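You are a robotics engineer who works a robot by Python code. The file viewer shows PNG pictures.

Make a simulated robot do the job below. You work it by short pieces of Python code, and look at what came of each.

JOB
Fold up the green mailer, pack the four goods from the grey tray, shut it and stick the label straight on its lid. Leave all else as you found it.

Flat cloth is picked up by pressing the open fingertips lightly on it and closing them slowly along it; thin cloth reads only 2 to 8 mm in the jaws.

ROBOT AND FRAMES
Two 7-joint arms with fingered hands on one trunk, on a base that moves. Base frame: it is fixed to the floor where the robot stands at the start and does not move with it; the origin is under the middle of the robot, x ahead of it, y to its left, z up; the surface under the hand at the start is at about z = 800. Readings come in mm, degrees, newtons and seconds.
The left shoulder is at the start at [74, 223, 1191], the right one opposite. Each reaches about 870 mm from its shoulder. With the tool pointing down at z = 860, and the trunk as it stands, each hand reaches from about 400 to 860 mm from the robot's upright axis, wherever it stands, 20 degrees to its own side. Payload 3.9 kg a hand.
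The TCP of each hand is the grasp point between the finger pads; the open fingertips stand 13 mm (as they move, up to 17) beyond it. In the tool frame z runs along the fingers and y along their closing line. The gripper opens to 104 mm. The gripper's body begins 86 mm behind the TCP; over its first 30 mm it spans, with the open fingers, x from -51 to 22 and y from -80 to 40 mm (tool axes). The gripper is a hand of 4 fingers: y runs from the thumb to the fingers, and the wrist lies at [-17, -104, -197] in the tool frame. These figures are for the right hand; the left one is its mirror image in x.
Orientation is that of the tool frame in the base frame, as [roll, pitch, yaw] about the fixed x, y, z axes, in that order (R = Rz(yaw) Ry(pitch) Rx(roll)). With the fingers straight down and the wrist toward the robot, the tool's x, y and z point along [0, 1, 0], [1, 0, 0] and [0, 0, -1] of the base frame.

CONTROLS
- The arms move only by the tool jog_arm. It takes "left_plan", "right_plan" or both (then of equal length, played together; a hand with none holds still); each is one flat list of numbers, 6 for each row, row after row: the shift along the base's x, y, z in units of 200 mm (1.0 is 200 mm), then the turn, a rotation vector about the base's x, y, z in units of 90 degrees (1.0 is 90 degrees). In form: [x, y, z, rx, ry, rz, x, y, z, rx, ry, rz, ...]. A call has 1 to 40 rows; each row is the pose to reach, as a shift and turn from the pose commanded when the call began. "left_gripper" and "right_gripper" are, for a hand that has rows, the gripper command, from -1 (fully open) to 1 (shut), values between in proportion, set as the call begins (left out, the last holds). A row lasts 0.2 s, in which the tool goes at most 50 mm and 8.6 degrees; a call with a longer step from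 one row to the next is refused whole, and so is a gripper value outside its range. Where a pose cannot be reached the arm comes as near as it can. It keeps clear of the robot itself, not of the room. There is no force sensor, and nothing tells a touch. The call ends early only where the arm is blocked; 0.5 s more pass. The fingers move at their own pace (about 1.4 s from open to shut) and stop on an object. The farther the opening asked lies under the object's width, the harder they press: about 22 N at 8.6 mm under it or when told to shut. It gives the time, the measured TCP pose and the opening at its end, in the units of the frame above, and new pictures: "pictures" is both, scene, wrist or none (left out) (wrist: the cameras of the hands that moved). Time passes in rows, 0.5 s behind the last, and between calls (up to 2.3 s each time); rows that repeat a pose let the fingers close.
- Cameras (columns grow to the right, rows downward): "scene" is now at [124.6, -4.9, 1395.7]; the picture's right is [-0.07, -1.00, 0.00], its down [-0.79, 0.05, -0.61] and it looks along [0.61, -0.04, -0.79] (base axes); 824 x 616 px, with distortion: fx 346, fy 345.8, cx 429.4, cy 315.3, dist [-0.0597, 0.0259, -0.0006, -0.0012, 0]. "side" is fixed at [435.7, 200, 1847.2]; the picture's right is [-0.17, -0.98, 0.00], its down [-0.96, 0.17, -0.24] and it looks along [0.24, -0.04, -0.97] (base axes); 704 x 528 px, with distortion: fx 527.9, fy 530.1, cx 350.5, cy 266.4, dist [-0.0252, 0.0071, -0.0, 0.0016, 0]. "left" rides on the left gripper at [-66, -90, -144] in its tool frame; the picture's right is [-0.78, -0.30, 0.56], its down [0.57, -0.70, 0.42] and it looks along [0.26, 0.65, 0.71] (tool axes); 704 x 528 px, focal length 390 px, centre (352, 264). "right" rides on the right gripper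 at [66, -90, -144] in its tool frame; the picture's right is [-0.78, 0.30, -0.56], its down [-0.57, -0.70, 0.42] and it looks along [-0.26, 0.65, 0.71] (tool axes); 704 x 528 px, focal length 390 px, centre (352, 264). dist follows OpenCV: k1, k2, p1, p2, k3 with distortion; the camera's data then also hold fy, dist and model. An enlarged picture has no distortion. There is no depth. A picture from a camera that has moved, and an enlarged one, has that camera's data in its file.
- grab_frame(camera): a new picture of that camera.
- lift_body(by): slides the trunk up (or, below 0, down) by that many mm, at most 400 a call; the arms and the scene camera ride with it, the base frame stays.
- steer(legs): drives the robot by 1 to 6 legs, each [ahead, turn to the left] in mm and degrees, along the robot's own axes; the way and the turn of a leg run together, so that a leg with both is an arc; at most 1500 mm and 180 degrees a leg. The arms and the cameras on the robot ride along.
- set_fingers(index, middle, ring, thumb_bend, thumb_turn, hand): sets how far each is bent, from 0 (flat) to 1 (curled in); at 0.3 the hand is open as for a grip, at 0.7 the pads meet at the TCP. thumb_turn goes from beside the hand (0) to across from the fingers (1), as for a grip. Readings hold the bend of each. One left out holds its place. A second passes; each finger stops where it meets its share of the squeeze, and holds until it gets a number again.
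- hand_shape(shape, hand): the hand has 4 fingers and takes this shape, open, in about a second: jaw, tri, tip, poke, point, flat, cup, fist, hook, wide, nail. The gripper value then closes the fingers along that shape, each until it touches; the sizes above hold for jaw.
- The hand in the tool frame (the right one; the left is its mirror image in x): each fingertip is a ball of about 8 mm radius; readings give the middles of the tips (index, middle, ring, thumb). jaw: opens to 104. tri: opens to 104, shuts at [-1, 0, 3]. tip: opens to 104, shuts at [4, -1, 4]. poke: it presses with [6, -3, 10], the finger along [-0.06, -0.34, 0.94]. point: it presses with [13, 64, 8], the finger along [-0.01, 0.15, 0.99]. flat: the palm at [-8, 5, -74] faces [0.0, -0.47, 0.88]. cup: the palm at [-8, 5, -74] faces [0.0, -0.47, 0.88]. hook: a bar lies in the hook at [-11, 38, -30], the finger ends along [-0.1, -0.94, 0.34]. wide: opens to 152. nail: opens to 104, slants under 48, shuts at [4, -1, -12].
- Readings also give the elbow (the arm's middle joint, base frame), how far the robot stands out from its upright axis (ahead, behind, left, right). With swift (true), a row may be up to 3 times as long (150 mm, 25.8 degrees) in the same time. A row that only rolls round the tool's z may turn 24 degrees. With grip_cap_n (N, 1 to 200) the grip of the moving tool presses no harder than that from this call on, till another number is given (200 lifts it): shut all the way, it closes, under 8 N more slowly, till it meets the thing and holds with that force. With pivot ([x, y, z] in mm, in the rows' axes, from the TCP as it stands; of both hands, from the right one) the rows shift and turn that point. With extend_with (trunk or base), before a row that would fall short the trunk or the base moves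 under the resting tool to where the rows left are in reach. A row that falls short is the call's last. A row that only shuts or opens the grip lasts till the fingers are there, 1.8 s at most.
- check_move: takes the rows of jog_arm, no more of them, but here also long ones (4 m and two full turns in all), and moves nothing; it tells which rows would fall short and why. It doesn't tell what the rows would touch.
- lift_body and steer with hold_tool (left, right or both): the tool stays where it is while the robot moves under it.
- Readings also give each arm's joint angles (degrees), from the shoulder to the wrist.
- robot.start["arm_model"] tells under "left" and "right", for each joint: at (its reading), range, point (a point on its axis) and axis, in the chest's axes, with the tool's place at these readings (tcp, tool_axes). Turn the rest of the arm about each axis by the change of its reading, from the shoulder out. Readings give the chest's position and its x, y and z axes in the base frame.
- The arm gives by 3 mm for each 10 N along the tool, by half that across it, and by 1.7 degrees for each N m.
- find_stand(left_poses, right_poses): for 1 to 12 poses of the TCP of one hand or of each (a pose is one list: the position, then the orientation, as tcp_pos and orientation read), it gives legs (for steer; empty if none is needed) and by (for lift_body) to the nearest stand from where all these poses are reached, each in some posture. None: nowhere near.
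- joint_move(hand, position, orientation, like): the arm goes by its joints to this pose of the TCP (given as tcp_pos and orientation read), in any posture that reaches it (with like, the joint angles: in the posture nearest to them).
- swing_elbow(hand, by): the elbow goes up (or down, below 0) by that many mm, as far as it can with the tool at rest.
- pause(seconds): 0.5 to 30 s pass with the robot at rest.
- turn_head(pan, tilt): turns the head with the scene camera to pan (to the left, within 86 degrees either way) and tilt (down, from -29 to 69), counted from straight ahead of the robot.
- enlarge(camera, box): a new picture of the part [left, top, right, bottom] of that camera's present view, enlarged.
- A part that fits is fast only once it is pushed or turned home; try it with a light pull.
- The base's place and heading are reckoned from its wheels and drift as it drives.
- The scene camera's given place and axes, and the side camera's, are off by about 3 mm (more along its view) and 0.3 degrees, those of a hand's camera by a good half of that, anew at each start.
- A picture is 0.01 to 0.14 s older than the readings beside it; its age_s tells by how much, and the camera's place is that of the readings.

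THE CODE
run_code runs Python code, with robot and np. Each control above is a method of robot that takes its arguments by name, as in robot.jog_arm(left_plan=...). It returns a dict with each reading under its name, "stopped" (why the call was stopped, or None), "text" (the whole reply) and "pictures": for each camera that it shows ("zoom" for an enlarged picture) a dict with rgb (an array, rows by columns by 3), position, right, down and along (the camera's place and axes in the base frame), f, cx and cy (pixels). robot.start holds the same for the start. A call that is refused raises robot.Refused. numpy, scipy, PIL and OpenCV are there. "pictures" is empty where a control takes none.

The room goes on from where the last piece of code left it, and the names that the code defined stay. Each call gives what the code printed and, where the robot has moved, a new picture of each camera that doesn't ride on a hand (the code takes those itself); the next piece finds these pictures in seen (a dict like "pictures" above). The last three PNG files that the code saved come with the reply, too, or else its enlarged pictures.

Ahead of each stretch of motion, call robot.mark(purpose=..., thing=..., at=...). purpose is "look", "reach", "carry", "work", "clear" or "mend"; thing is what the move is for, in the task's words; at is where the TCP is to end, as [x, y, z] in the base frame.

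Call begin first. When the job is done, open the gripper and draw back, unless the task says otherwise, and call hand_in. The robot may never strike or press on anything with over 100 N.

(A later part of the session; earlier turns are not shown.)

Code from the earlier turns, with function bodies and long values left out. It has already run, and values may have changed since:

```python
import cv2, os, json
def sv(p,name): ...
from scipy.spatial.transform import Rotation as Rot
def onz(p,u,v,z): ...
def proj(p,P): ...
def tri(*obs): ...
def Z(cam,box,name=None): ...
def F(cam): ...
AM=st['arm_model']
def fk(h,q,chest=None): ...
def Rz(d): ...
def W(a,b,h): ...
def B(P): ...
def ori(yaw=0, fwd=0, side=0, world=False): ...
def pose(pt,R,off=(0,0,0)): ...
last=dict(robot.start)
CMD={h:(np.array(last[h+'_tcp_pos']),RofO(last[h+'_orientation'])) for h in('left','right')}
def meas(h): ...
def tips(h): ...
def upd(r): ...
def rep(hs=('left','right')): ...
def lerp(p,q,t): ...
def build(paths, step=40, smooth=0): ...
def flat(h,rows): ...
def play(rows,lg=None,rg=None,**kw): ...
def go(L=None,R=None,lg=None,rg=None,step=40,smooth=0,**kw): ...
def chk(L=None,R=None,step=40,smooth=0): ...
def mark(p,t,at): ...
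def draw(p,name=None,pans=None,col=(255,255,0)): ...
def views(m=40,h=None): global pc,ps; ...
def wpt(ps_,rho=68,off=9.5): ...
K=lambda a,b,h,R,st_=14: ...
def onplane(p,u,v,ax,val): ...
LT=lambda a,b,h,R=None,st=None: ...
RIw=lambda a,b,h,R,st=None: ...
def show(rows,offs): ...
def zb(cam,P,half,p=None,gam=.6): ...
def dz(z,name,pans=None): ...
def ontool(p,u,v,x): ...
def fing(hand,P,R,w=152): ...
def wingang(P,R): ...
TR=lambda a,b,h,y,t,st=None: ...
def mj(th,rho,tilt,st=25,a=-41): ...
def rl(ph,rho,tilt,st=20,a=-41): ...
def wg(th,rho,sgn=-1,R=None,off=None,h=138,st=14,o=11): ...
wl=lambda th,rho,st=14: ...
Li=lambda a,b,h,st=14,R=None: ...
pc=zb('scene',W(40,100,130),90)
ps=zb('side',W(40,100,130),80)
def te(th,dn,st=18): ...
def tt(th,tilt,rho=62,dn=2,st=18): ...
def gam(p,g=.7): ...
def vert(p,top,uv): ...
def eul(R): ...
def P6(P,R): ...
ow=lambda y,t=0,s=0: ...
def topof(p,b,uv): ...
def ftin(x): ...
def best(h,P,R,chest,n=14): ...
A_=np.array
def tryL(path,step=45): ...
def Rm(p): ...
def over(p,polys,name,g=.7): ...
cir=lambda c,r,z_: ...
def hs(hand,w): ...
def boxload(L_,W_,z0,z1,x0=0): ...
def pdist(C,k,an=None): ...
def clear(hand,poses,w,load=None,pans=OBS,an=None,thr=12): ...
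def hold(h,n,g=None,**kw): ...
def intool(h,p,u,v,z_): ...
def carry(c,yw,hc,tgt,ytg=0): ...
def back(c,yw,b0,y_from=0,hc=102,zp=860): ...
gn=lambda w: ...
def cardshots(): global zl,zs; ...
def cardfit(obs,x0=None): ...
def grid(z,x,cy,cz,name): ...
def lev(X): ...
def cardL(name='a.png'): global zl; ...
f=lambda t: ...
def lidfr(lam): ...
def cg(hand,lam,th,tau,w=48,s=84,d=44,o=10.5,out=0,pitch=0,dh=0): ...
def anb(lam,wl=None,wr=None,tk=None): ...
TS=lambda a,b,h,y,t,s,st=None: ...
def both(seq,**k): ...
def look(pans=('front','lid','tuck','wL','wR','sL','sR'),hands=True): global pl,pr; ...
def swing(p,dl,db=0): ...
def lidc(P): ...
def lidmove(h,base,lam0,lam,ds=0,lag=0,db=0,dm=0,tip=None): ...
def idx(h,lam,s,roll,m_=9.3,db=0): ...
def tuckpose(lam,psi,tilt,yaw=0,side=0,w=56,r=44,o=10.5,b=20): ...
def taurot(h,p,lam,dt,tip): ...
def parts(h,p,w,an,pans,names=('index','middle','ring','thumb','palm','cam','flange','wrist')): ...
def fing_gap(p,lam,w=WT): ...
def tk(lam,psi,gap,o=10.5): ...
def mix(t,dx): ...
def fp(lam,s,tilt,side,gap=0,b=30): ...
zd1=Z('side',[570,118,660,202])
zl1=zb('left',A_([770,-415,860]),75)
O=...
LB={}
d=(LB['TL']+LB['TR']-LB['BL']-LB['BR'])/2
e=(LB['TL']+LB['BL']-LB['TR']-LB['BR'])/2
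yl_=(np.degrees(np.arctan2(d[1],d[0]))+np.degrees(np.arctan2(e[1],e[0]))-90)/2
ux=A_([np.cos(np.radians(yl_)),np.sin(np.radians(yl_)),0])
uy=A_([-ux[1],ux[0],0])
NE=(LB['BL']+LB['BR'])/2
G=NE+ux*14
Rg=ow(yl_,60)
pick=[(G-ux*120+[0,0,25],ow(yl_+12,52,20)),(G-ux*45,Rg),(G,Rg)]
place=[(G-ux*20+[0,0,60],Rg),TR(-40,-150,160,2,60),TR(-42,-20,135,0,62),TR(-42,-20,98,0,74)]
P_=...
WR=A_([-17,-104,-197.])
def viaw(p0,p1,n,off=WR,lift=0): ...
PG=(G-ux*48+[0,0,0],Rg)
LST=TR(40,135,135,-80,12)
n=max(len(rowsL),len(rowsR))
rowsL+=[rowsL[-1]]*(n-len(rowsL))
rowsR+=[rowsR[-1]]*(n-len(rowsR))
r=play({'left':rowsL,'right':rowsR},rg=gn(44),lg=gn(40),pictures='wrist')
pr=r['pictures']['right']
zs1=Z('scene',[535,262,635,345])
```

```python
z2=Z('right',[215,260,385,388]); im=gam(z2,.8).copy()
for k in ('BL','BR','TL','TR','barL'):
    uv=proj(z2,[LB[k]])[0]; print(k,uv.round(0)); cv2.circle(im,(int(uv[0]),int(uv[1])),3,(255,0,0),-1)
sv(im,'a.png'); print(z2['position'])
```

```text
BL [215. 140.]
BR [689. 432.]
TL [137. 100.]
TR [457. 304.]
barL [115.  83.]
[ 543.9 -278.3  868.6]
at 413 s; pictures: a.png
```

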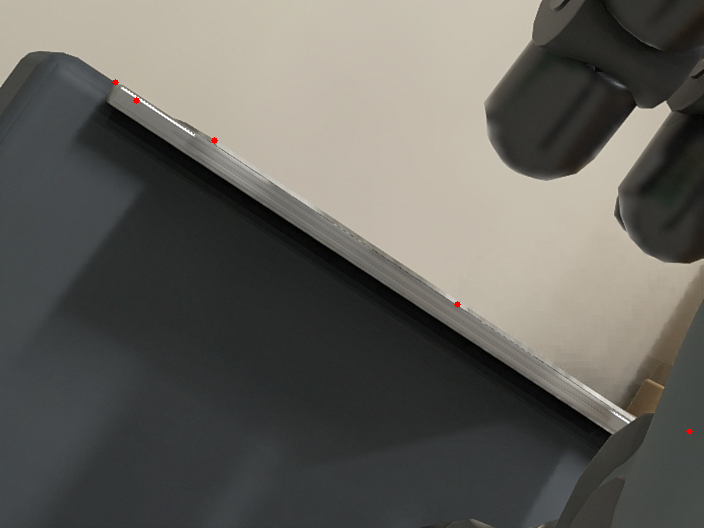

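```python
z3=Z('right',[232,268,292,313]); sv(gam(z3,.9),'a.png')
print(tri((z2,178,119),(zs1,350,338),(zd1,278,458),(zl1,335,143)))
print(tri((z2,113,84),(zs1,307,274),(zd1,237,383),(zl1,251,167)))
T=tips('right'); im=gam(zs1,.6).copy()
for X in T[[0,1,3]]:
    uv=proj(zs1,[X])[0]; cv2.circle(im,(int(uv[0]),int(uv[1])),int(8*zs1['f']/((X-zs1['position'])@zs1['along'])),(255,0,0),1)
sv(im,'b.png')
```

```text
(array([ 731.5, -359.1,  874.9]), [3.6, 2.2, 2.5, 1.0])
(array([ 758.7, -356. ,  873.8]), [0.2, 0.9, 1.1, 1.7])
at 413 s; pictures: a.png, b.png
```

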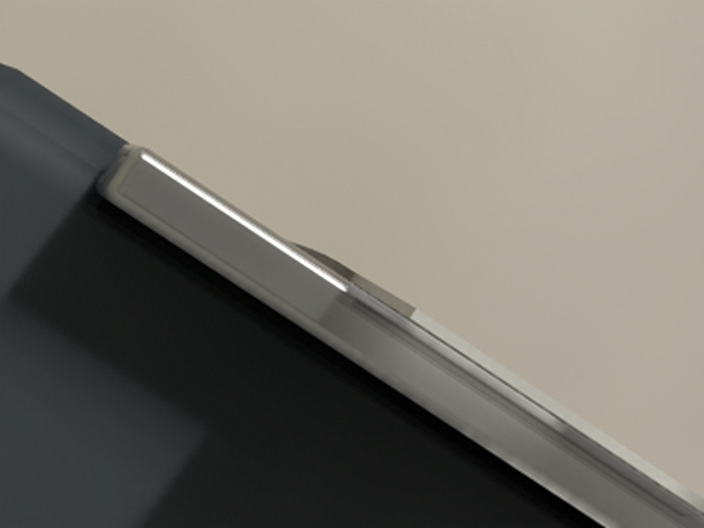

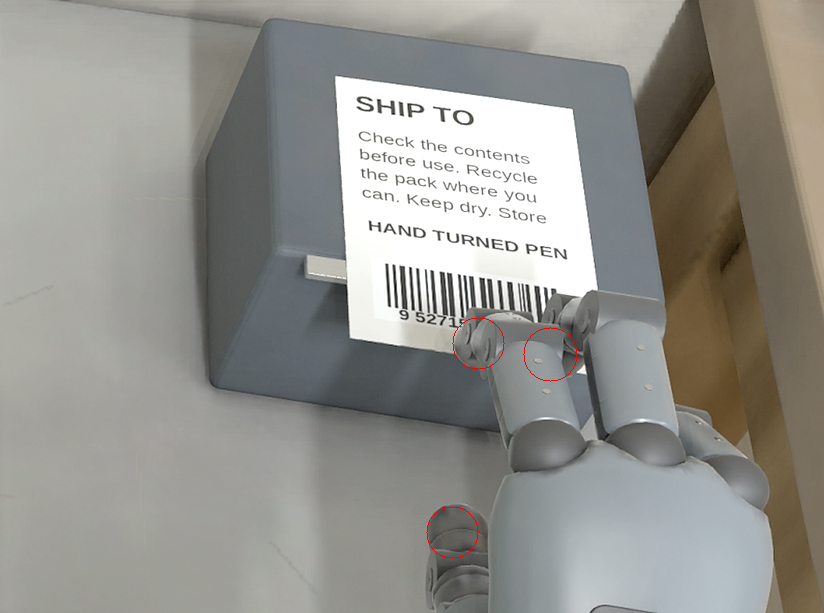

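```python
MP=A_([-1,0,3.5]); GP=pose(np.r_[(NE+ux*17)[:2],875.0],Rg,MP)
mark('reach','label',GP[0])
r=play({'right':[(GP[0]-ux*d,Rg) for d in (34,18,6,0)]},rg=gn(30)); 
hold('right',5,1,grip_cap_n=12); rep(('right',))
z2=Z('right',[230,240,430,400]); sv(gam(z2,.7),'a.png')
zs1=Z('scene',[550,258,630,326]); sv(gam(zs1,.6),'b.png')
zl1=zb('left',A_([760,-410,870]),60); dz(zl1,'c.png')
```

```text
t 416.6 w 1.8 [0.7, 0.7, 1.0, 0.69, 1.0] [[7.7, 6.1, 5.0], [-10.3, 8.0, 3.0], [-29.3, -5.7, -63.7], [-0.3, -7.3, 1.6]]
t 416.6 stopped None
right tcp [ 735.7 -399.   878.4] box [ 317.3 -273.2   78.4] meas-cmd(box) [0.5 1.6 1.6] rot [-0.3 -0.6  0.2] w 1.8 [0.7, 0.7, 1.0, 0.69, 1.0]
   tips box [[324.2, -265.0, 81.3], [324.5, -283.0, 83.9], [260.9, -306.0, 104.7], [315.2, -273.6, 71.3]] q [-5.8, -2.6, 12.3, 84.1, 4.8, 19.6, -6.1]
at 417 s; pictures: scene, side, a.png, b.png, c.png
```

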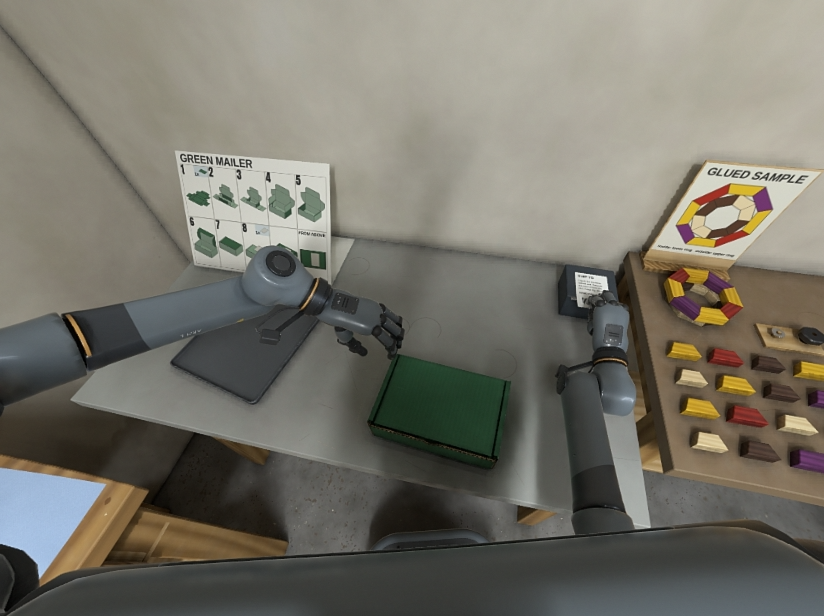

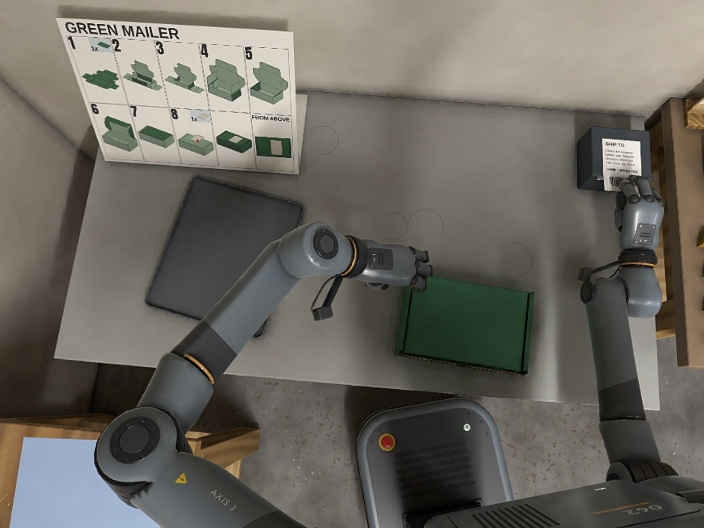

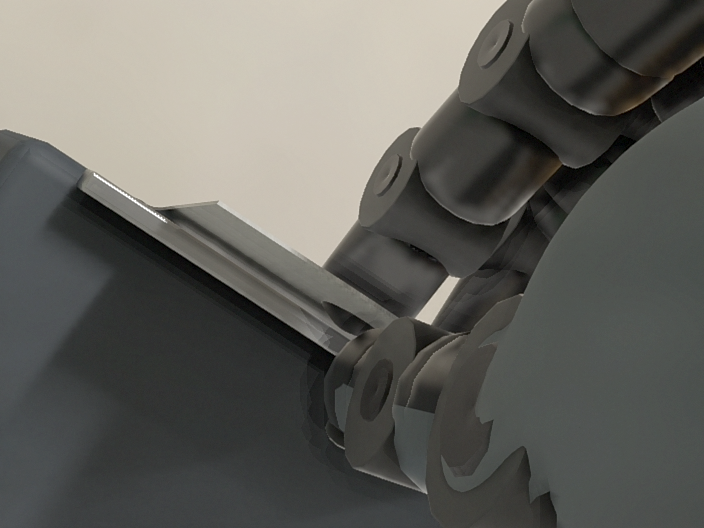

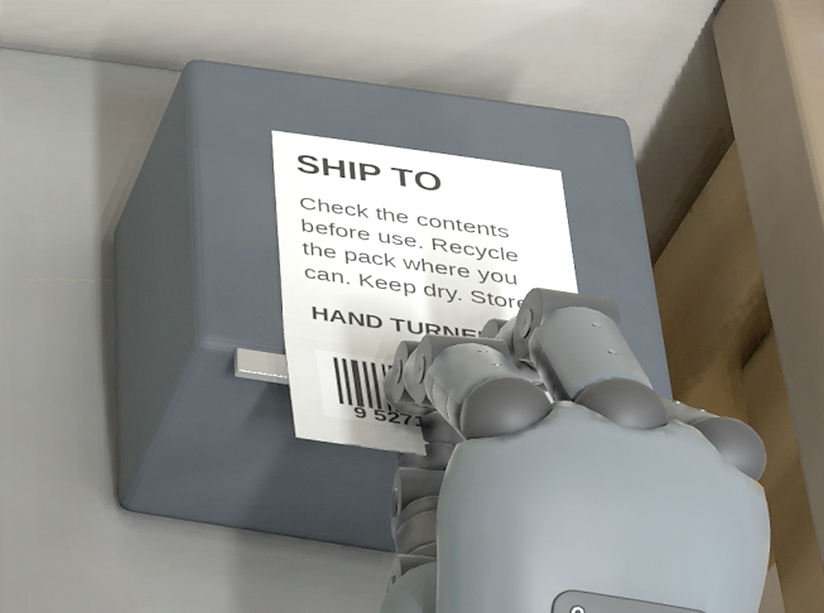

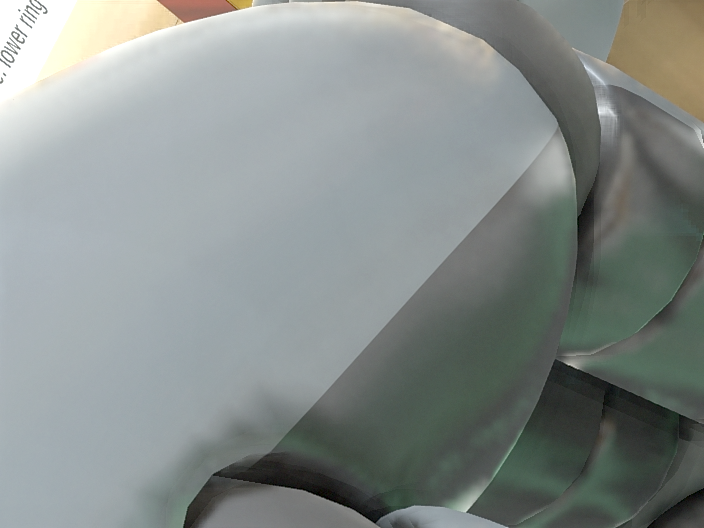

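```python
mark('work','label',GP[0]+ux*30+[0,0,80])
M0=GP[0]+Rg@MP
pe=lambda x,t:pose(M0+ux*.29*x+[0,0,.71*x],ow(yl_,t),MP)
r=play({'right':[pe(x,t) for x,t in ((7,60),(18,59),(32,57),(46,55),(60,53))]}); rep(('right',)); print(r['right_fingertips'])
z2=Z('right',[150,200,450,440]); sv(gam(z2,.7),'a.png')
zs1=Z('scene',[550,250,630,326]); sv(gam(zs1,.6),'b.png')
zd1=Z('side',[570,118,670,210]); sv(gam(zd1,.6),'c.png')
```

```text
t 418.1 stopped None
right tcp [ 751.6 -404.2  918.9] box [ 334.  -272.8  118.9] meas-cmd(box) [-0.4  0.9 -0.8] rot [-0.2 -0.1 -0.1] w 1.1 [0.71, 0.71, 1.0, 0.69, 1.0]
   tips box [[339.4, -264.9, 121.1], [340.1, -283.6, 121.6], [281.3, -305.2, 153.2], [331.0, -272.0, 113.3]] q [-3.8, -4.9, 14.8, 95.2, 3.5, -0.3, -7.4]
[[7.5, 5.3, 3.3], [-11.2, 5.4, 2.7], [-29.5, -5.3, -64.1], [1.0, -6.3, 1.0]]
at 418 s; pictures: scene, side, a.png, b.png, c.png
```

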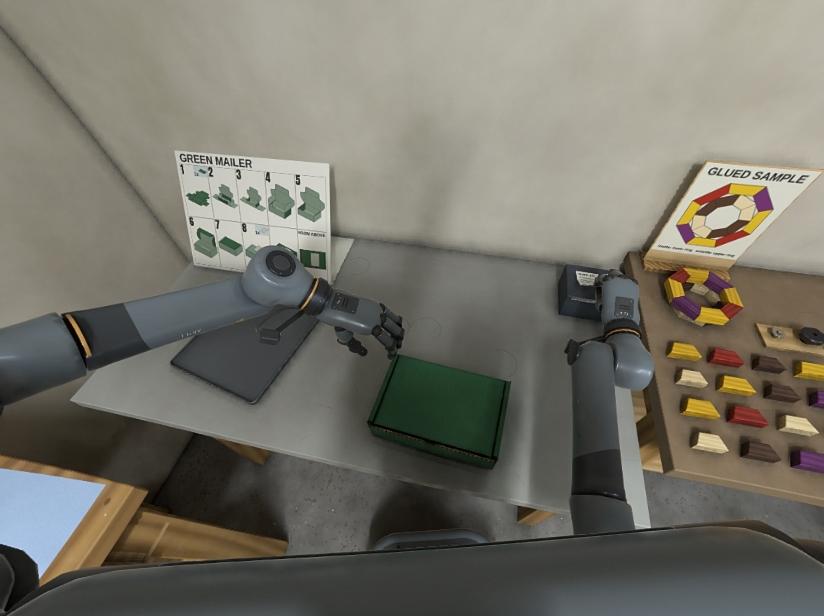

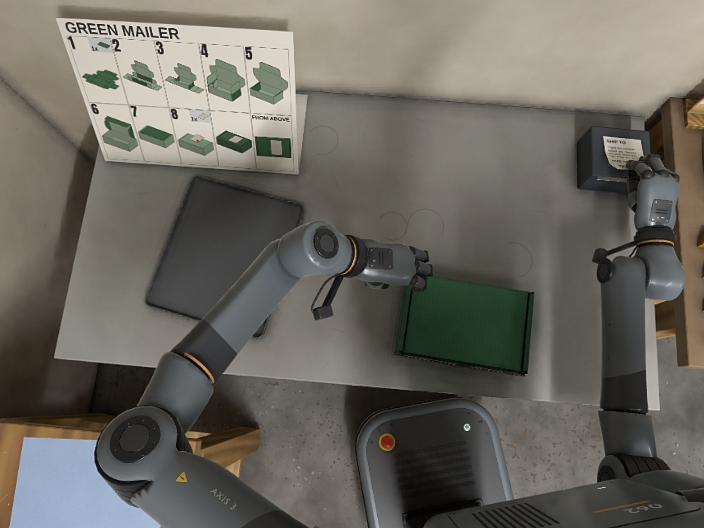

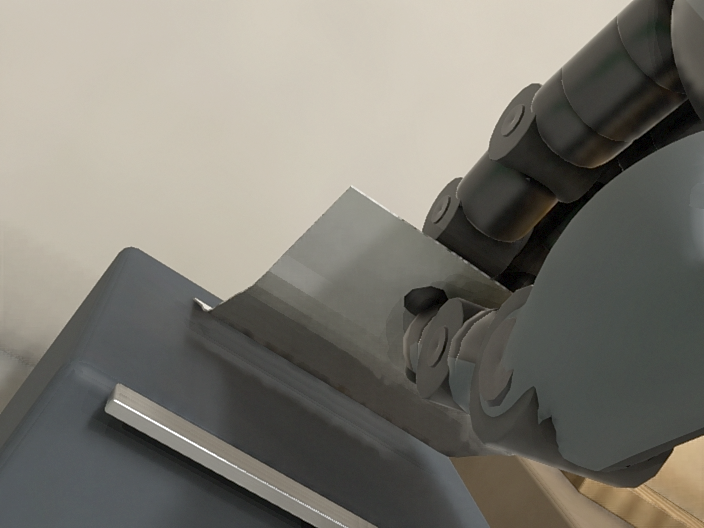

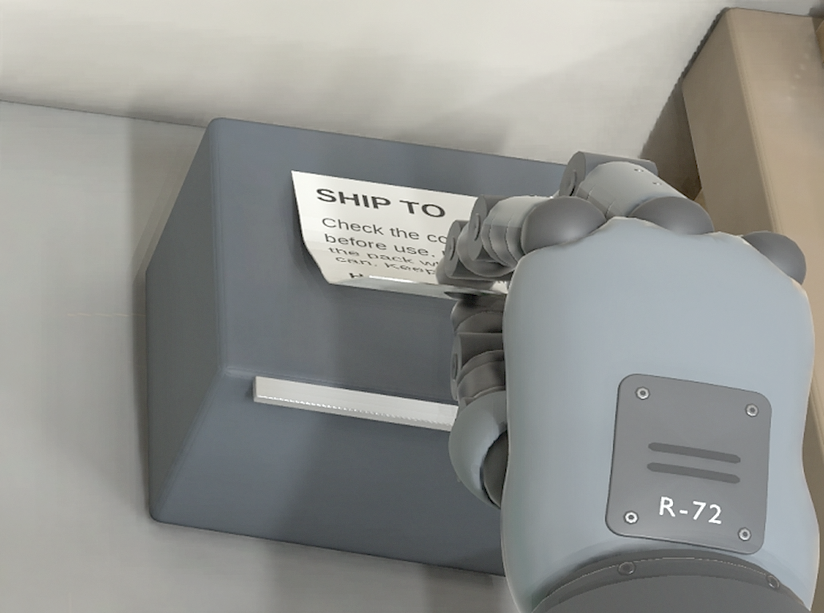

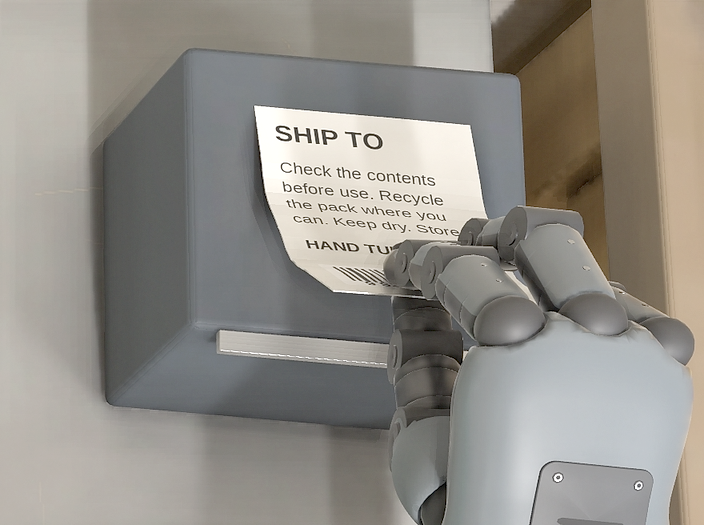

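```python
mark('carry','label',W(-42,-20,100))
rowsR=[pose(M0+ux*f_+uy*l_+[0,0,u_],ow(yl_,t),MP) for f_,l_,u_,t in ((20,0,55,54),(19,1,70,56),(12,6,85,59),(-2,18,96,62))]
r=play({'right':rowsR}); rep(('right',)); print(r['right_fingertips'])
z2=Z('right',[150,200,450,440]); sv(gam(z2,.7),'a.png')
P_=meas('right')[0]+ux*45-[0,0,20]
zs1=zb('scene',P_,50); sv(gam(zs1,.6),'b.png')
zd1=zb('side',P_,50); sv(gam(zd1,.6),'c.png')
```

```text
t 419.5 stopped None
right tcp [ 737.1 -383.   974.2] box [ 313.3 -257.6  174.2] meas-cmd(box) [-0.4 -0.7  1.6] rot [ 0.2 -0.1 -0.1] w 0.0 [0.71, 0.71, 1.0, 0.71, 1.0]
   tips box [[319.6, -249.9, 177.8], [318.8, -268.5, 177.7], [256.6, -291.5, 200.8], [312.3, -257.9, 167.3]] q [-8.1, -8.2, 11.7, 102.8, 1.9, 5.6, -8.1]
[[7.3, 6.3, 4.3], [-11.2, 5.4, 2.7], [-30.5, -3.9, -64.2], [-0.3, -6.6, 2.3]]
at 420 s; pictures: scene, side, a.png, b.png, c.png
```

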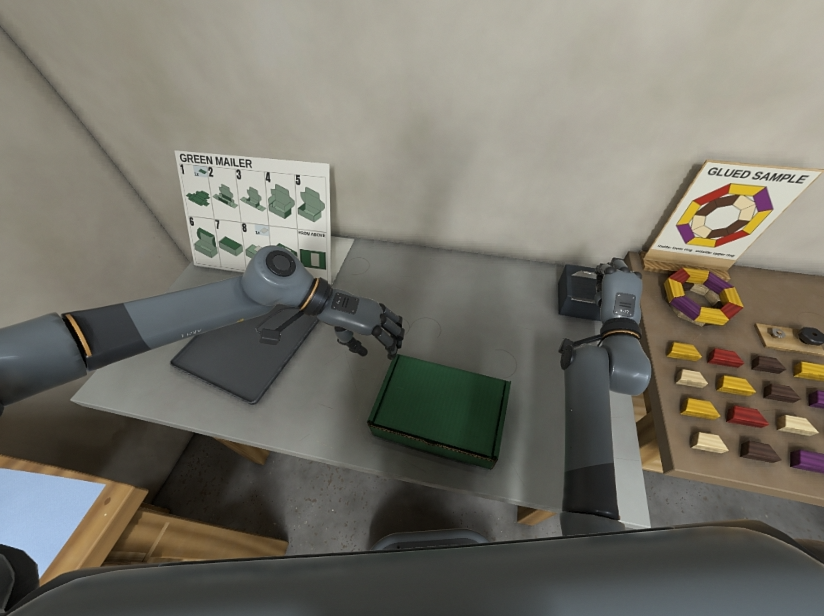

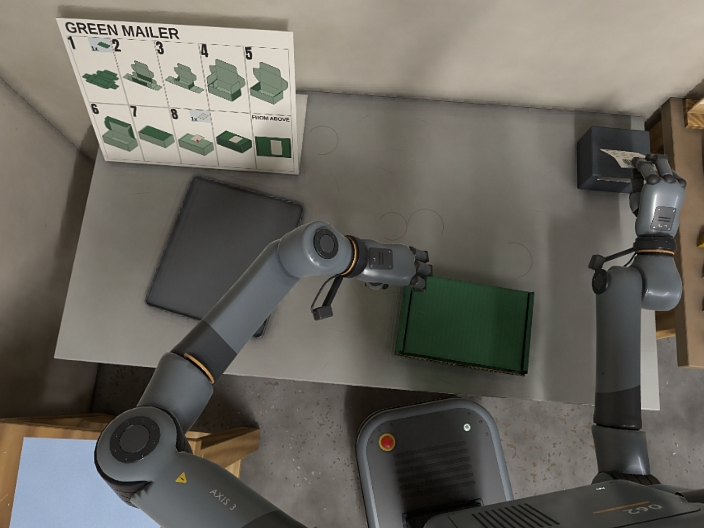

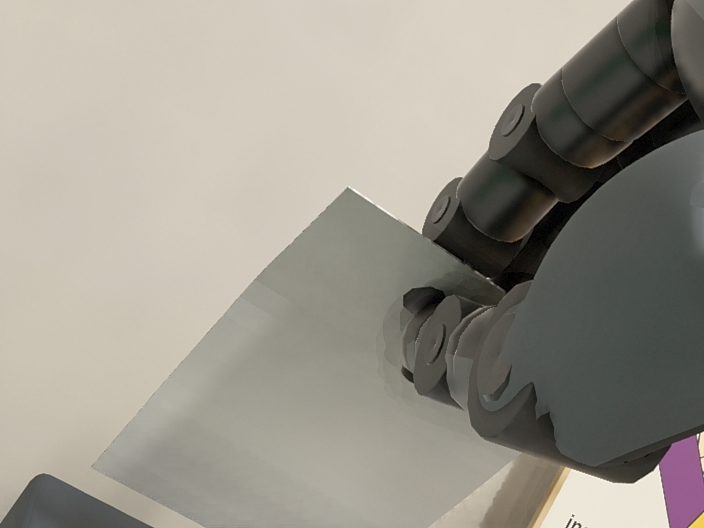

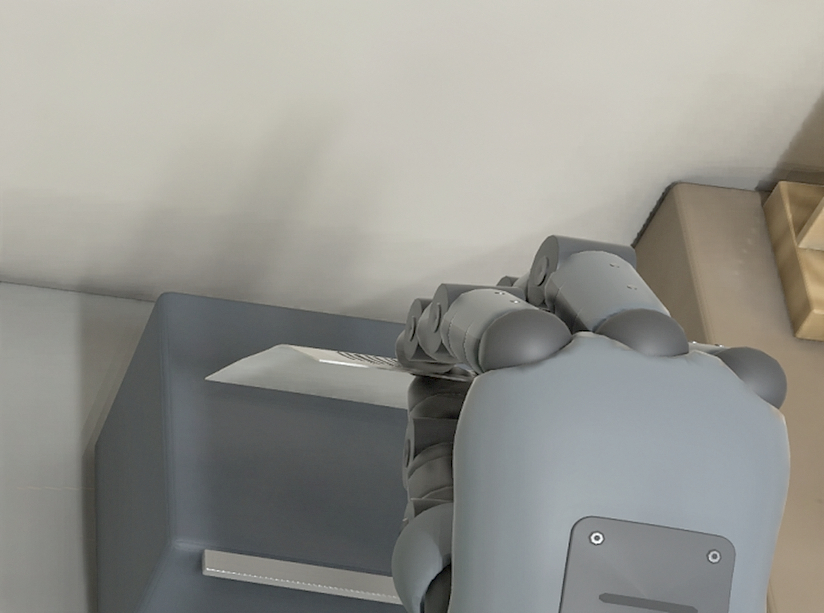

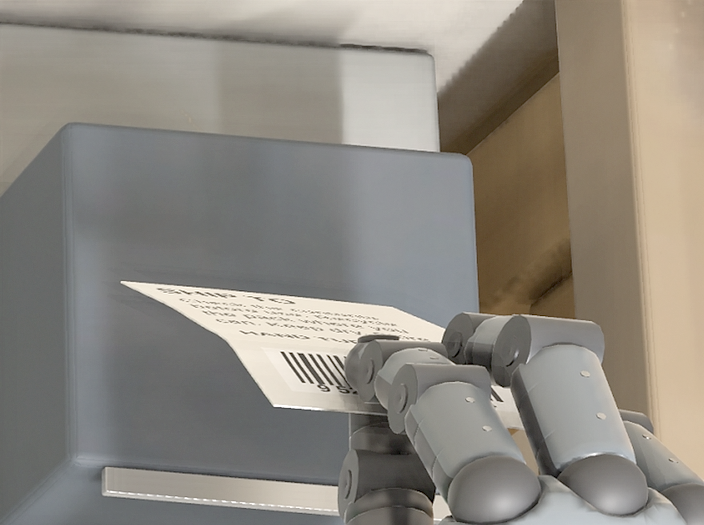

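```python
P,R=meas('right')
Q={'BL':tri((z2,349,187),(zs1,320,361),(zd1,273,406)),'K1':tri((z2,256,280),(zs1,283,344),(zd1,228,343)),'TL':tri((z2,92,466),(zs1,206,378),(zd1,121,282))}
for k,v in Q.items(): print(k,v,'tool',((v[0]-P)@R).round(1),'lev',A_([(v[0]-P)@ux,(v[0]-P)@uy,v[0][2]-P[2]]).round(1))
print(np.linalg.norm(Q['BL'][0]-Q['K1'][0]),np.linalg.norm(Q['TL'][0]-Q['K1'][0]))
pr=F('right'); sv(gam(pr,.7),'a.png')
```

```text
BL (array([ 736.9, -344.5,  982. ]), [0.3, 0.7, 0.5]) tool [ 36.9   1.6 -13.3] lev [-10.8  36.9   7.8]
K1 (array([ 765. , -352.8,  958.5]), [0.5, 1.2, 0.8]) tool [36.7 -5.4 23.6] lev [ 18.5  36.7 -15.7]
TL (array([ 810.3, -365.6,  899. ]), [0.5, 0.5, 0.5]) tool [ 36.9 -35.8  93.1] lev [ 65.5  37.  -75.2]
37.55995207664676 75.86949321038065
at 420 s; pictures: a.png
```

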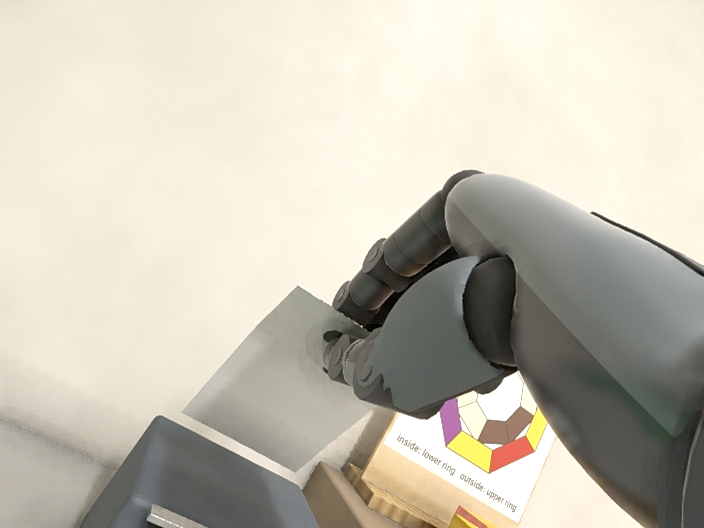

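```python
views(); sv(gam(ps,.6),'a.png'); sv(gam(pc,.6),'b.png')
LBc=-20.4; AF=56.0; LT=75.0
def lp(a,h,t,b=LBc,yw_=0): return pose(W(a,b,h),ori(yw_,t),(-1.2,-1.5,3.5))
path=[lp(215,176,64,-205,2.5)+(36,),lp(90,176,66,-110,1.5),lp(5,170,69,-36,.3),lp(-16,158,70)+(25,)]
chk(R=path+[lp(-16,139,70),lp(-37,95,62)],smooth=1)
```

```text
16 rows: every row is in reach
right fingertips at the last pose, as now bent (base frame): [[493.0, -36.0, 901.0], [486.0, -52.0, 902.0], [418.0, -48.0, 925.0], [483.0, -40.0, 892.0]]
at 420 s; pictures: scene, side, a.png, b.png
```

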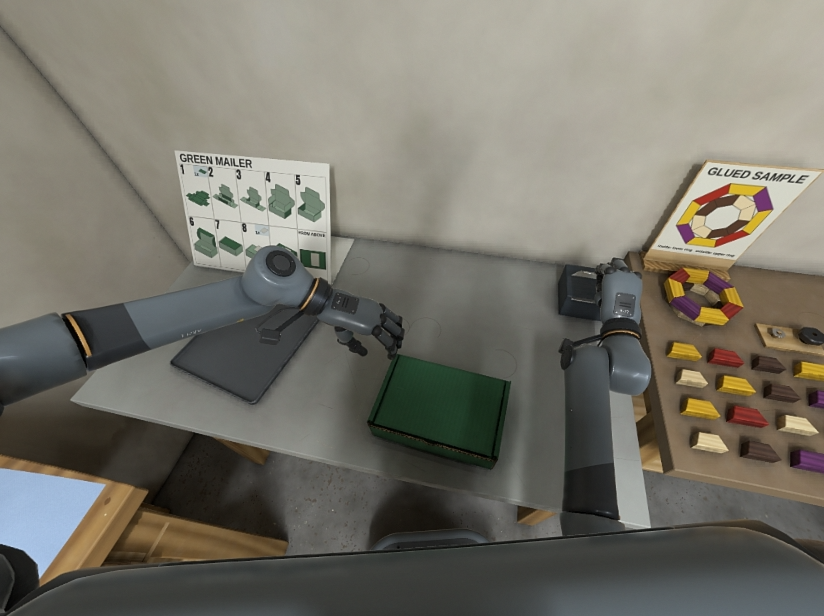

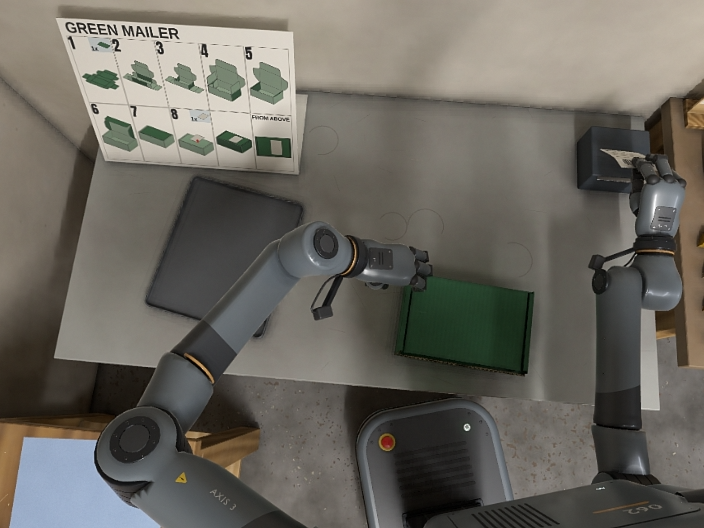

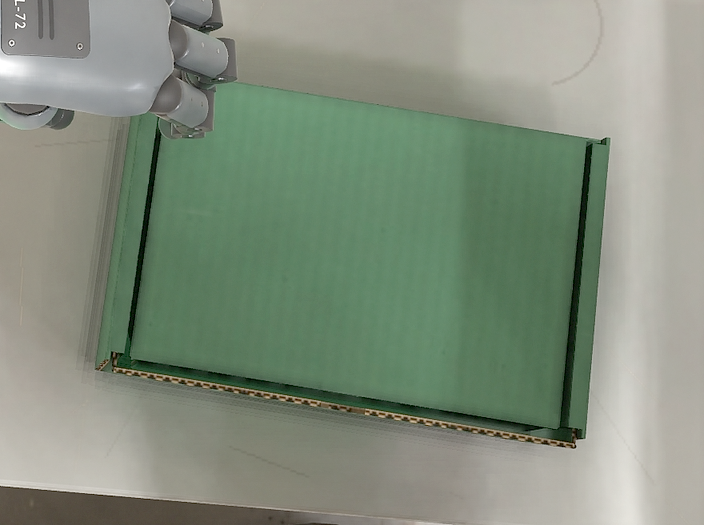

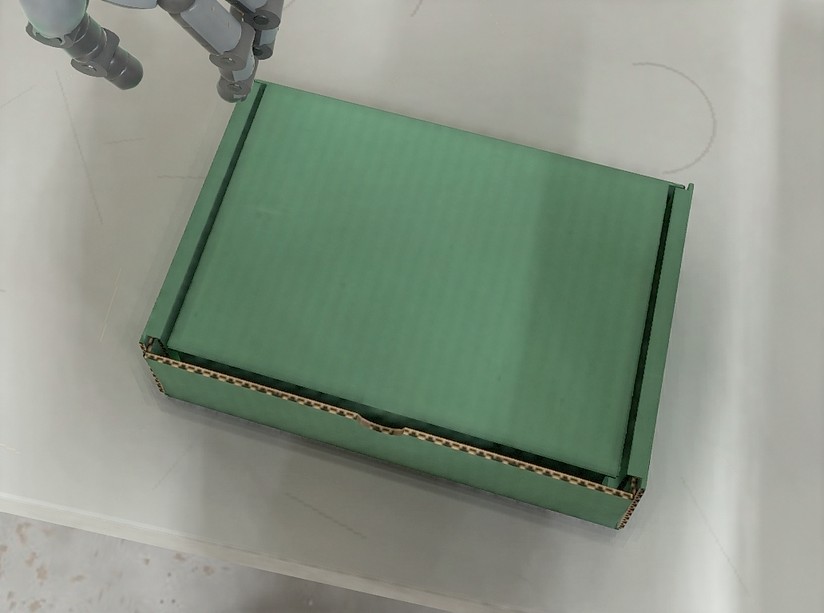

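```python
for nm,p_,uvs in (('side',ps,((132,359),(559,430),(586,141),(240,84))),('scene',pc,((167,346),(620,476),(669,183),(266,84)))):
    print(nm,[B(onz(p_,u,v,875)).round(1)[:2].tolist() for u,v in uvs])
print([ (B(X[0]).round(1),X[1]) for X in (tri((ps,132,359),(pc,167,346)),tri((ps,559,430),(pc,620,476)),tri((ps,586,141),(pc,669,183)))])
mark('carry','label',lp(-37,95,62)[0])
r=go(R=path,smooth=1,pictures='wrist'); rep(('right',)); print(r['right_fingertips'],r['right_elbow'])
pr=Z('right',[60,220,440,505]); sv(gam(pr,.6),'c.png')
views(); sv(gam(ps,.6),'a.png'); sv(gam(pc,.6),'b.png')
```

```text
side [[-74.4, 105.1], [-74.3, -107.2], [72.8, -108.2], [73.5, 69.8]]
scene [[-71.2, 105.3], [-70.9, -108.0], [76.2, -107.7], [75.5, 107.0]]
[(array([-73.7, 104.8,  79.2]), [1.3, 1.3]), (array([ -73.7, -106.5,   80.7]), [1.5, 1.5]), (array([  71.3, -106.4,   83. ]), [0.8, 0.8])]
t 421.4 stopped None
right tcp [ 706.2 -345.6  977.9] box [ 271.7 -232.6  177.9] meas-cmd(box) [ 290.5 -213.4   17.3] rot [2.1 6.7 2.9] w 0.6 [0.71, 0.71, 1.0, 0.71, 1.0]
   tips box [[276.4, -225.5, 180.8], [277.1, -243.6, 181.5], [214.4, -266.1, 203.6], [270.5, -233.2, 170.6]] q [-17.5, -10.0, 6.1, 116.5, 43.8, 2.0, -51.3]
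[[6.9, 4.9, 3.2], [-11.2, 5.4, 2.7], [-30.5, -3.9, -64.2], [-0.5, -7.1, 2.2]] [160.4, -175.3, 999.3]
at 421 s; pictures: scene, side, c.png, a.png, b.png
```

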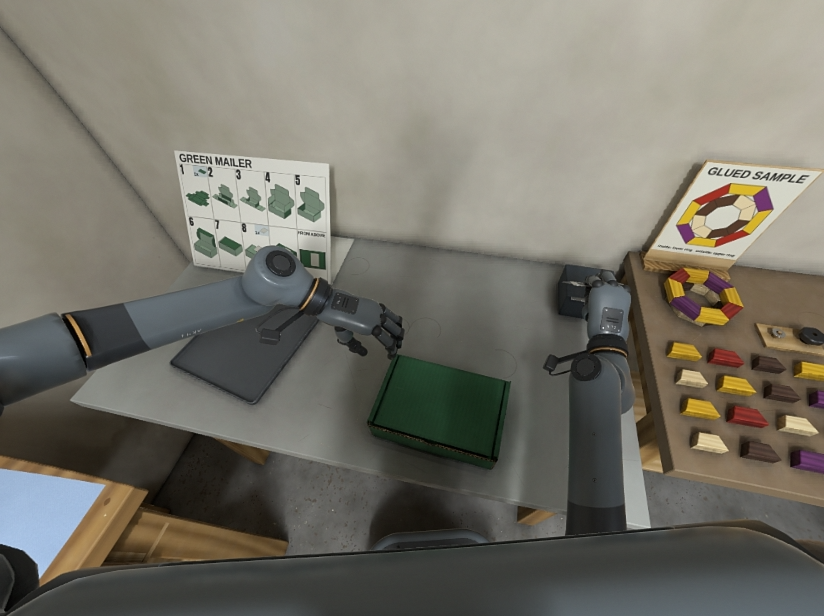

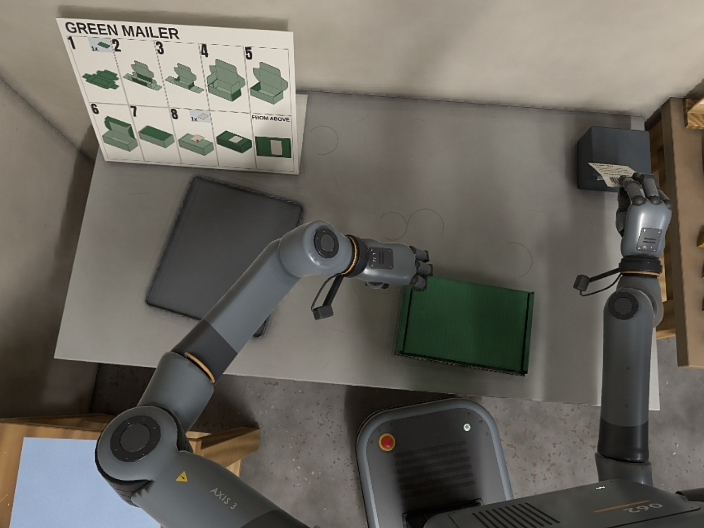

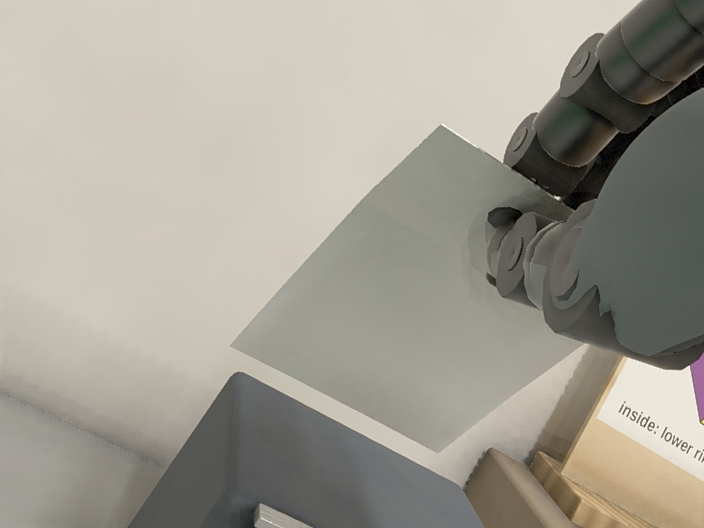

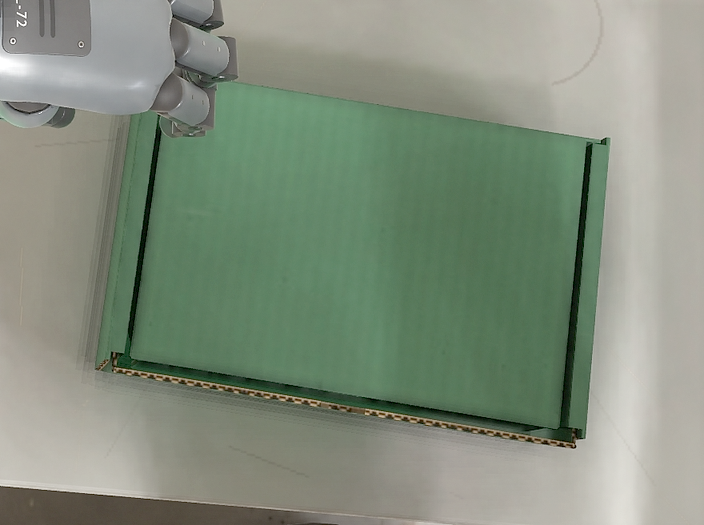

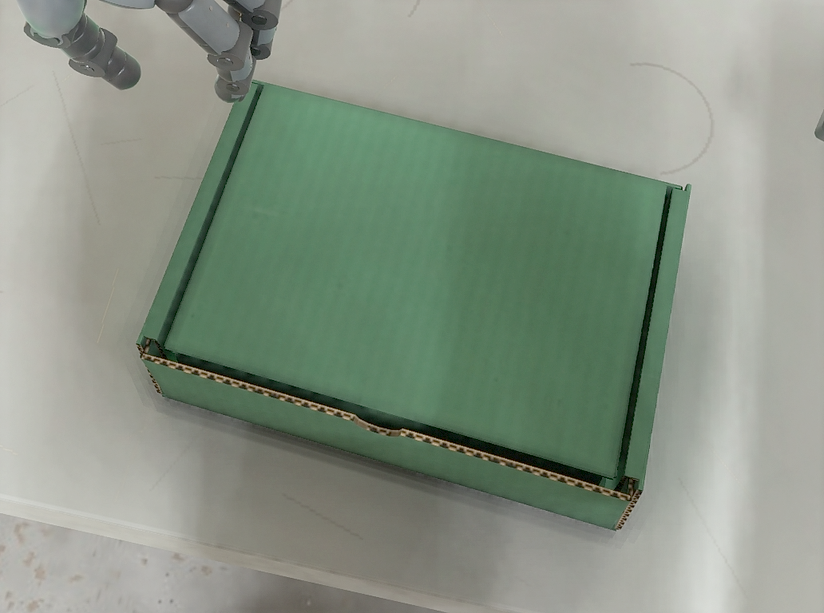

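```python
print(r['text'][:1500])
r0=robot.check_move(right_plan=[0,0,0,0,0,0]); print(r0['text'][:600])
```

```text
clock: 421.4
left_tcp_pos: [609.0, 78.2, 936.8]
left_orientation: [168.0, 0.2, -8.8]
left_grip_width: 39.9
left_shape: jaw
left_bend: [0.55, 0.55, 0.55, 0.54, 1.0]
left_fingertips: [[-8.4, 28.1, 3.9], [10.7, 27.5, 3.7], [32.1, 28.1, 0.3], [0.3, -29.2, 3.7]]
left_joint angles: [51.1, 63.0, -76.1, 92.2, -47.6, 49.2, 90.0]
left_elbow: [406.9, 440.0, 1212.9]
right_tcp_pos: [706.2, -345.6, 977.9]
right_orientation: [117.0, 0.1, 73.5]
right_grip_width: 0.6
right_shape: tri
right_bend: [0.71, 0.71, 1.0, 0.71, 1.0]
right_fingertips: [[6.9, 4.9, 3.2], [-11.2, 5.4, 2.7], [-30.5, -3.9, -64.2], [-0.5, -7.1, 2.2]]
right_joint angles: [-17.5, -10.0, 6.1, 116.5, 43.8, 2.0, -51.3]
right_elbow: [160.4, -175.3, 999.3]
right hand out of reach, approached as far as the arm can: row 2 (row 2: the arm would meet the robot's body; short by 8.0 mm and 0.0 degrees)
right joints allow a turn about the tool's z of: [0.0, -330.0]
trunk travel left (down, up): [-733.0, 207.0]
robot x, y, heading: [145.1, -1.9, 0.1]
stands out: [580.0, 235.0, 510.0, 382.0]
chest position: [145.1, -0.4, 1279.5]
chest axes: [[1.0, 0.0006, -0.0001], [-0.0006, 1.0, 0.0001], [0.0001, -0.0001, 1.0]]
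head pan, tilt: [-3.7, 52.6]
every row is in reach
right fingertips at the last pose, as now bent (base frame): [[711.0, -341.0, 978.0], [707.0, -358.0, 979.0], [639.0, -358.0, 1001.0], [703.0, -346.0, 968.0]]
at 421 s; pictures: scene, side
```

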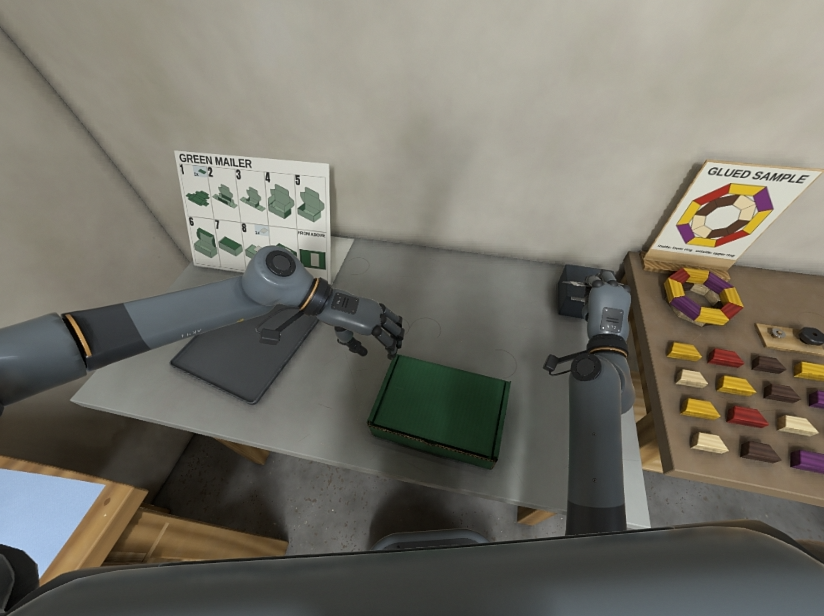

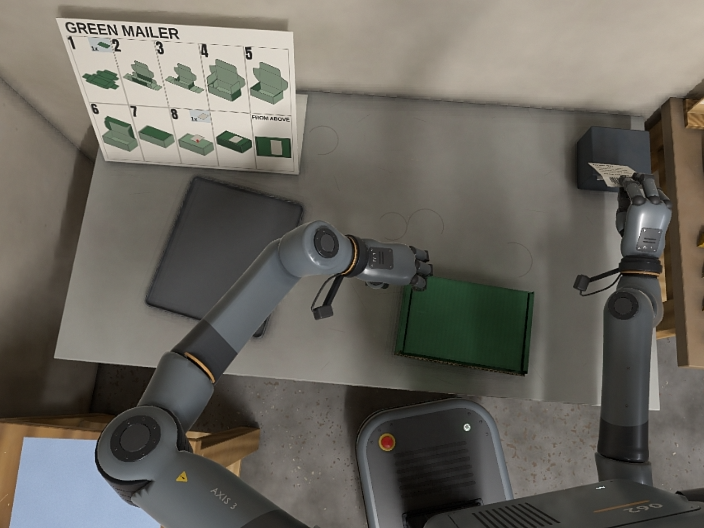

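```python
Pm,Rmm=meas('right'); Tm=tips('right'); dC=(A_([[711,-341,978],[707,-358,979],[639,-358,1001],[703,-346,968.]])-Tm); print(dC.round(1))
CMD['right']=(Pm+dC.mean(0),Rmm)
ch=A_(last['chest position'])
for back_ in (0,120):
    for p in (lp(-16,158,70),lp(-37,95,62)):
        try: print(back_,best('right',p[0],p[1],ch-[back_,0,0]))
        except Exception as e: print(e); break
```

```text
[[-2.  -0.6 -2.8]
 [-0.7 -0.3 -2.5]
 [-2.   0.1 -2.6]
 [-1.8 -0.3 -2.6]]
0 (np.float64(0.0), np.float64(-15.472626405393655), array([-51.,  -6., -53., 110.,  26.,  58., -63.]), array([  13., -144., 1077.]))
0 (np.float64(0.0), np.float64(-27.50190407252214), array([ -37.,    5.,  -45.,   91., -135.,  -68.,  126.]), array([  51., -211., 1036.]))
120 (np.float64(0.0), np.float64(-24.368583390407874), array([ -16.,    1.,  -38.,   88., -127.,  -63.,  118.]), array([  35., -210.,  995.]))
120 (np.float64(0.0), np.float64(-21.994943921307136), array([ -20.,   -1.,  -38.,   83., -126.,  -62.,  121.]), array([  20., -197.,  999.]))
at 421 s; pictures: none, as the robot has not moved
```

```python
from scipy.optimize import least_squares
rg=np.array(AM['right']['range'])
def ike(p,chest,el,q0):
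    def f(q):
        P_,Rq,pts=fk('right',q,chest); return np.r_[P_-p[0],Rot.from_matrix(Rq@p[1].T).as_rotvec()*200,(pts[3]-el)*0.03]
    s=least_squares(f,np.clip(q0,rg[:,0]+1,rg[:,1]-1),bounds=(rg[:,0],rg[:,1])); return s.x.round(0),fk('right',s.x,chest)[2][3].round(0),np.linalg.norm(s.fun[:6]).round(1)
q0=A_(last['right_joint angles'])
for back_,side_ in ((0,0),(130,0)):
    c_=ch-[back_,0,0]
    for el in ([100,-300,1000],[250,-300,1000],[400,-250,1050]):
        for p in (lp(-16,158,70),lp(-37,95,62)):
            print(back_,el,*ike(p,c_,A_(el)-[back_,0,0],A_([0,10,-20,100,60,60,-70.])))
```

```text
0 [100, -300, 1000] [-21.  18. -67. 117.  62.  81. -88.] [ 113. -284. 1013.] 0.0
0 [100, -300, 1000] [-21.  18. -68. 110.  69.  84. -85.] [ 115. -279. 1011.] 0.0
0 [250, -300, 1000] [  5.  28. -84. 118.  80. 105. -96.] [ 245. -331. 1011.] 0.0
0 [250, -300, 1000] [  6.  25. -87. 112.  88. 109. -90.] [ 249. -318. 1007.] 0.0
0 [400, -250, 1050] [ 16.  28. -92. 118.  86. 115. -97.] [ 302. -330. 1023.] 0.1
0 [400, -250, 1050] [ 13.  25. -92. 112.  94. 115. -90.] [ 285. -316. 1012.] 0.2
130 [100, -300, 1000] [-12.   6. -51. 107.  69.  66. -87.] [  41. -232.  992.] 0.1
130 [100, -300, 1000] [-13.   6. -52. 102.  75.  68. -86.] [  37. -231.  993.] 0.1
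130 [250, -300, 1000] [  5.  19. -62. 108.  86.  84. -91.] [ 123. -293. 1000.] 0.0
130 [250, -300, 1000] [  5.  18. -66. 103.  93.  87. -88.] [ 125. -289.  999.] 0.0
130 [400, -250, 1050] [ 37.  28. -88. 108. 112. 114. -87.] [ 272. -313. 1070.] 0.1
130 [400, -250, 1050] [ 37.  24. -91. 102. 122. 115. -79.] [ 270. -294. 1061.] 0.1
at 421 s; pictures: none, as the robot has not moved
```

```python
mark('carry','label',CMD['right'][0]-[140,0,0])
x0=A_(last['robot x, y, heading']); m0={h:meas(h) for h in ('left','right')}
r=upd(robot.steer(legs=[[-140,0]])); x1=A_(last['robot x, y, heading']); print(x0,x1,r['stopped'])
Q_=Rz(x1[2]-x0[2])
for h in CMD: CMD[h]=(Q_@(CMD[h][0]-np.r_[x0[:2],0])+np.r_[x1[:2],0],Q_@CMD[h][1])
rep(); print(last['right_elbow'])
pc=zb('scene',W(0,0,75),85); sv(draw({**pc,'rgb':gam(pc,.6)},None,['lid','sL','sR','front']),'a.png')
```

```text
[ 1.451e+02 -1.900e+00  1.000e-01] [ 6.1  0.8 -0. ] None
t 423.3 stopped None
left tcp [471.9  78.9 935.8] box [-90.5  89.7 135.8] meas-cmd(box) [ 1.1 -0.9  0.8] rot [0.  0.3 0.7] w 39.9 [0.55, 0.55, 0.55, 0.54, 1.0]
   tips box [[-93.5, 60.3, 137.9], [-74.9, 64.5, 137.8], [-53.8, 68.6, 141.2], [-95.4, 117.1, 126.1]] q [51.1, 63.0, -76.1, 92.2, -47.6, 49.1, 90.0]
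right tcp [ 569.1 -344.4  976.8] box [ 142.  -277.1  176.8] meas-cmd(box) [4.  1.1 1.5] rot [ 0.  -0.   0.1] w 0.6 [0.71, 0.71, 1.0, 0.71, 1.0]
   tips box [[146.7, -270.0, 179.7], [147.5, -288.0, 180.4], [84.7, -310.6, 202.5], [140.8, -277.7, 169.5]] q [-17.5, -10.0, 6.1, 116.5, 43.8, 1.9, -51.2]
[23.3, -172.8, 996.9]
at 423 s; pictures: scene, side, a.png
```

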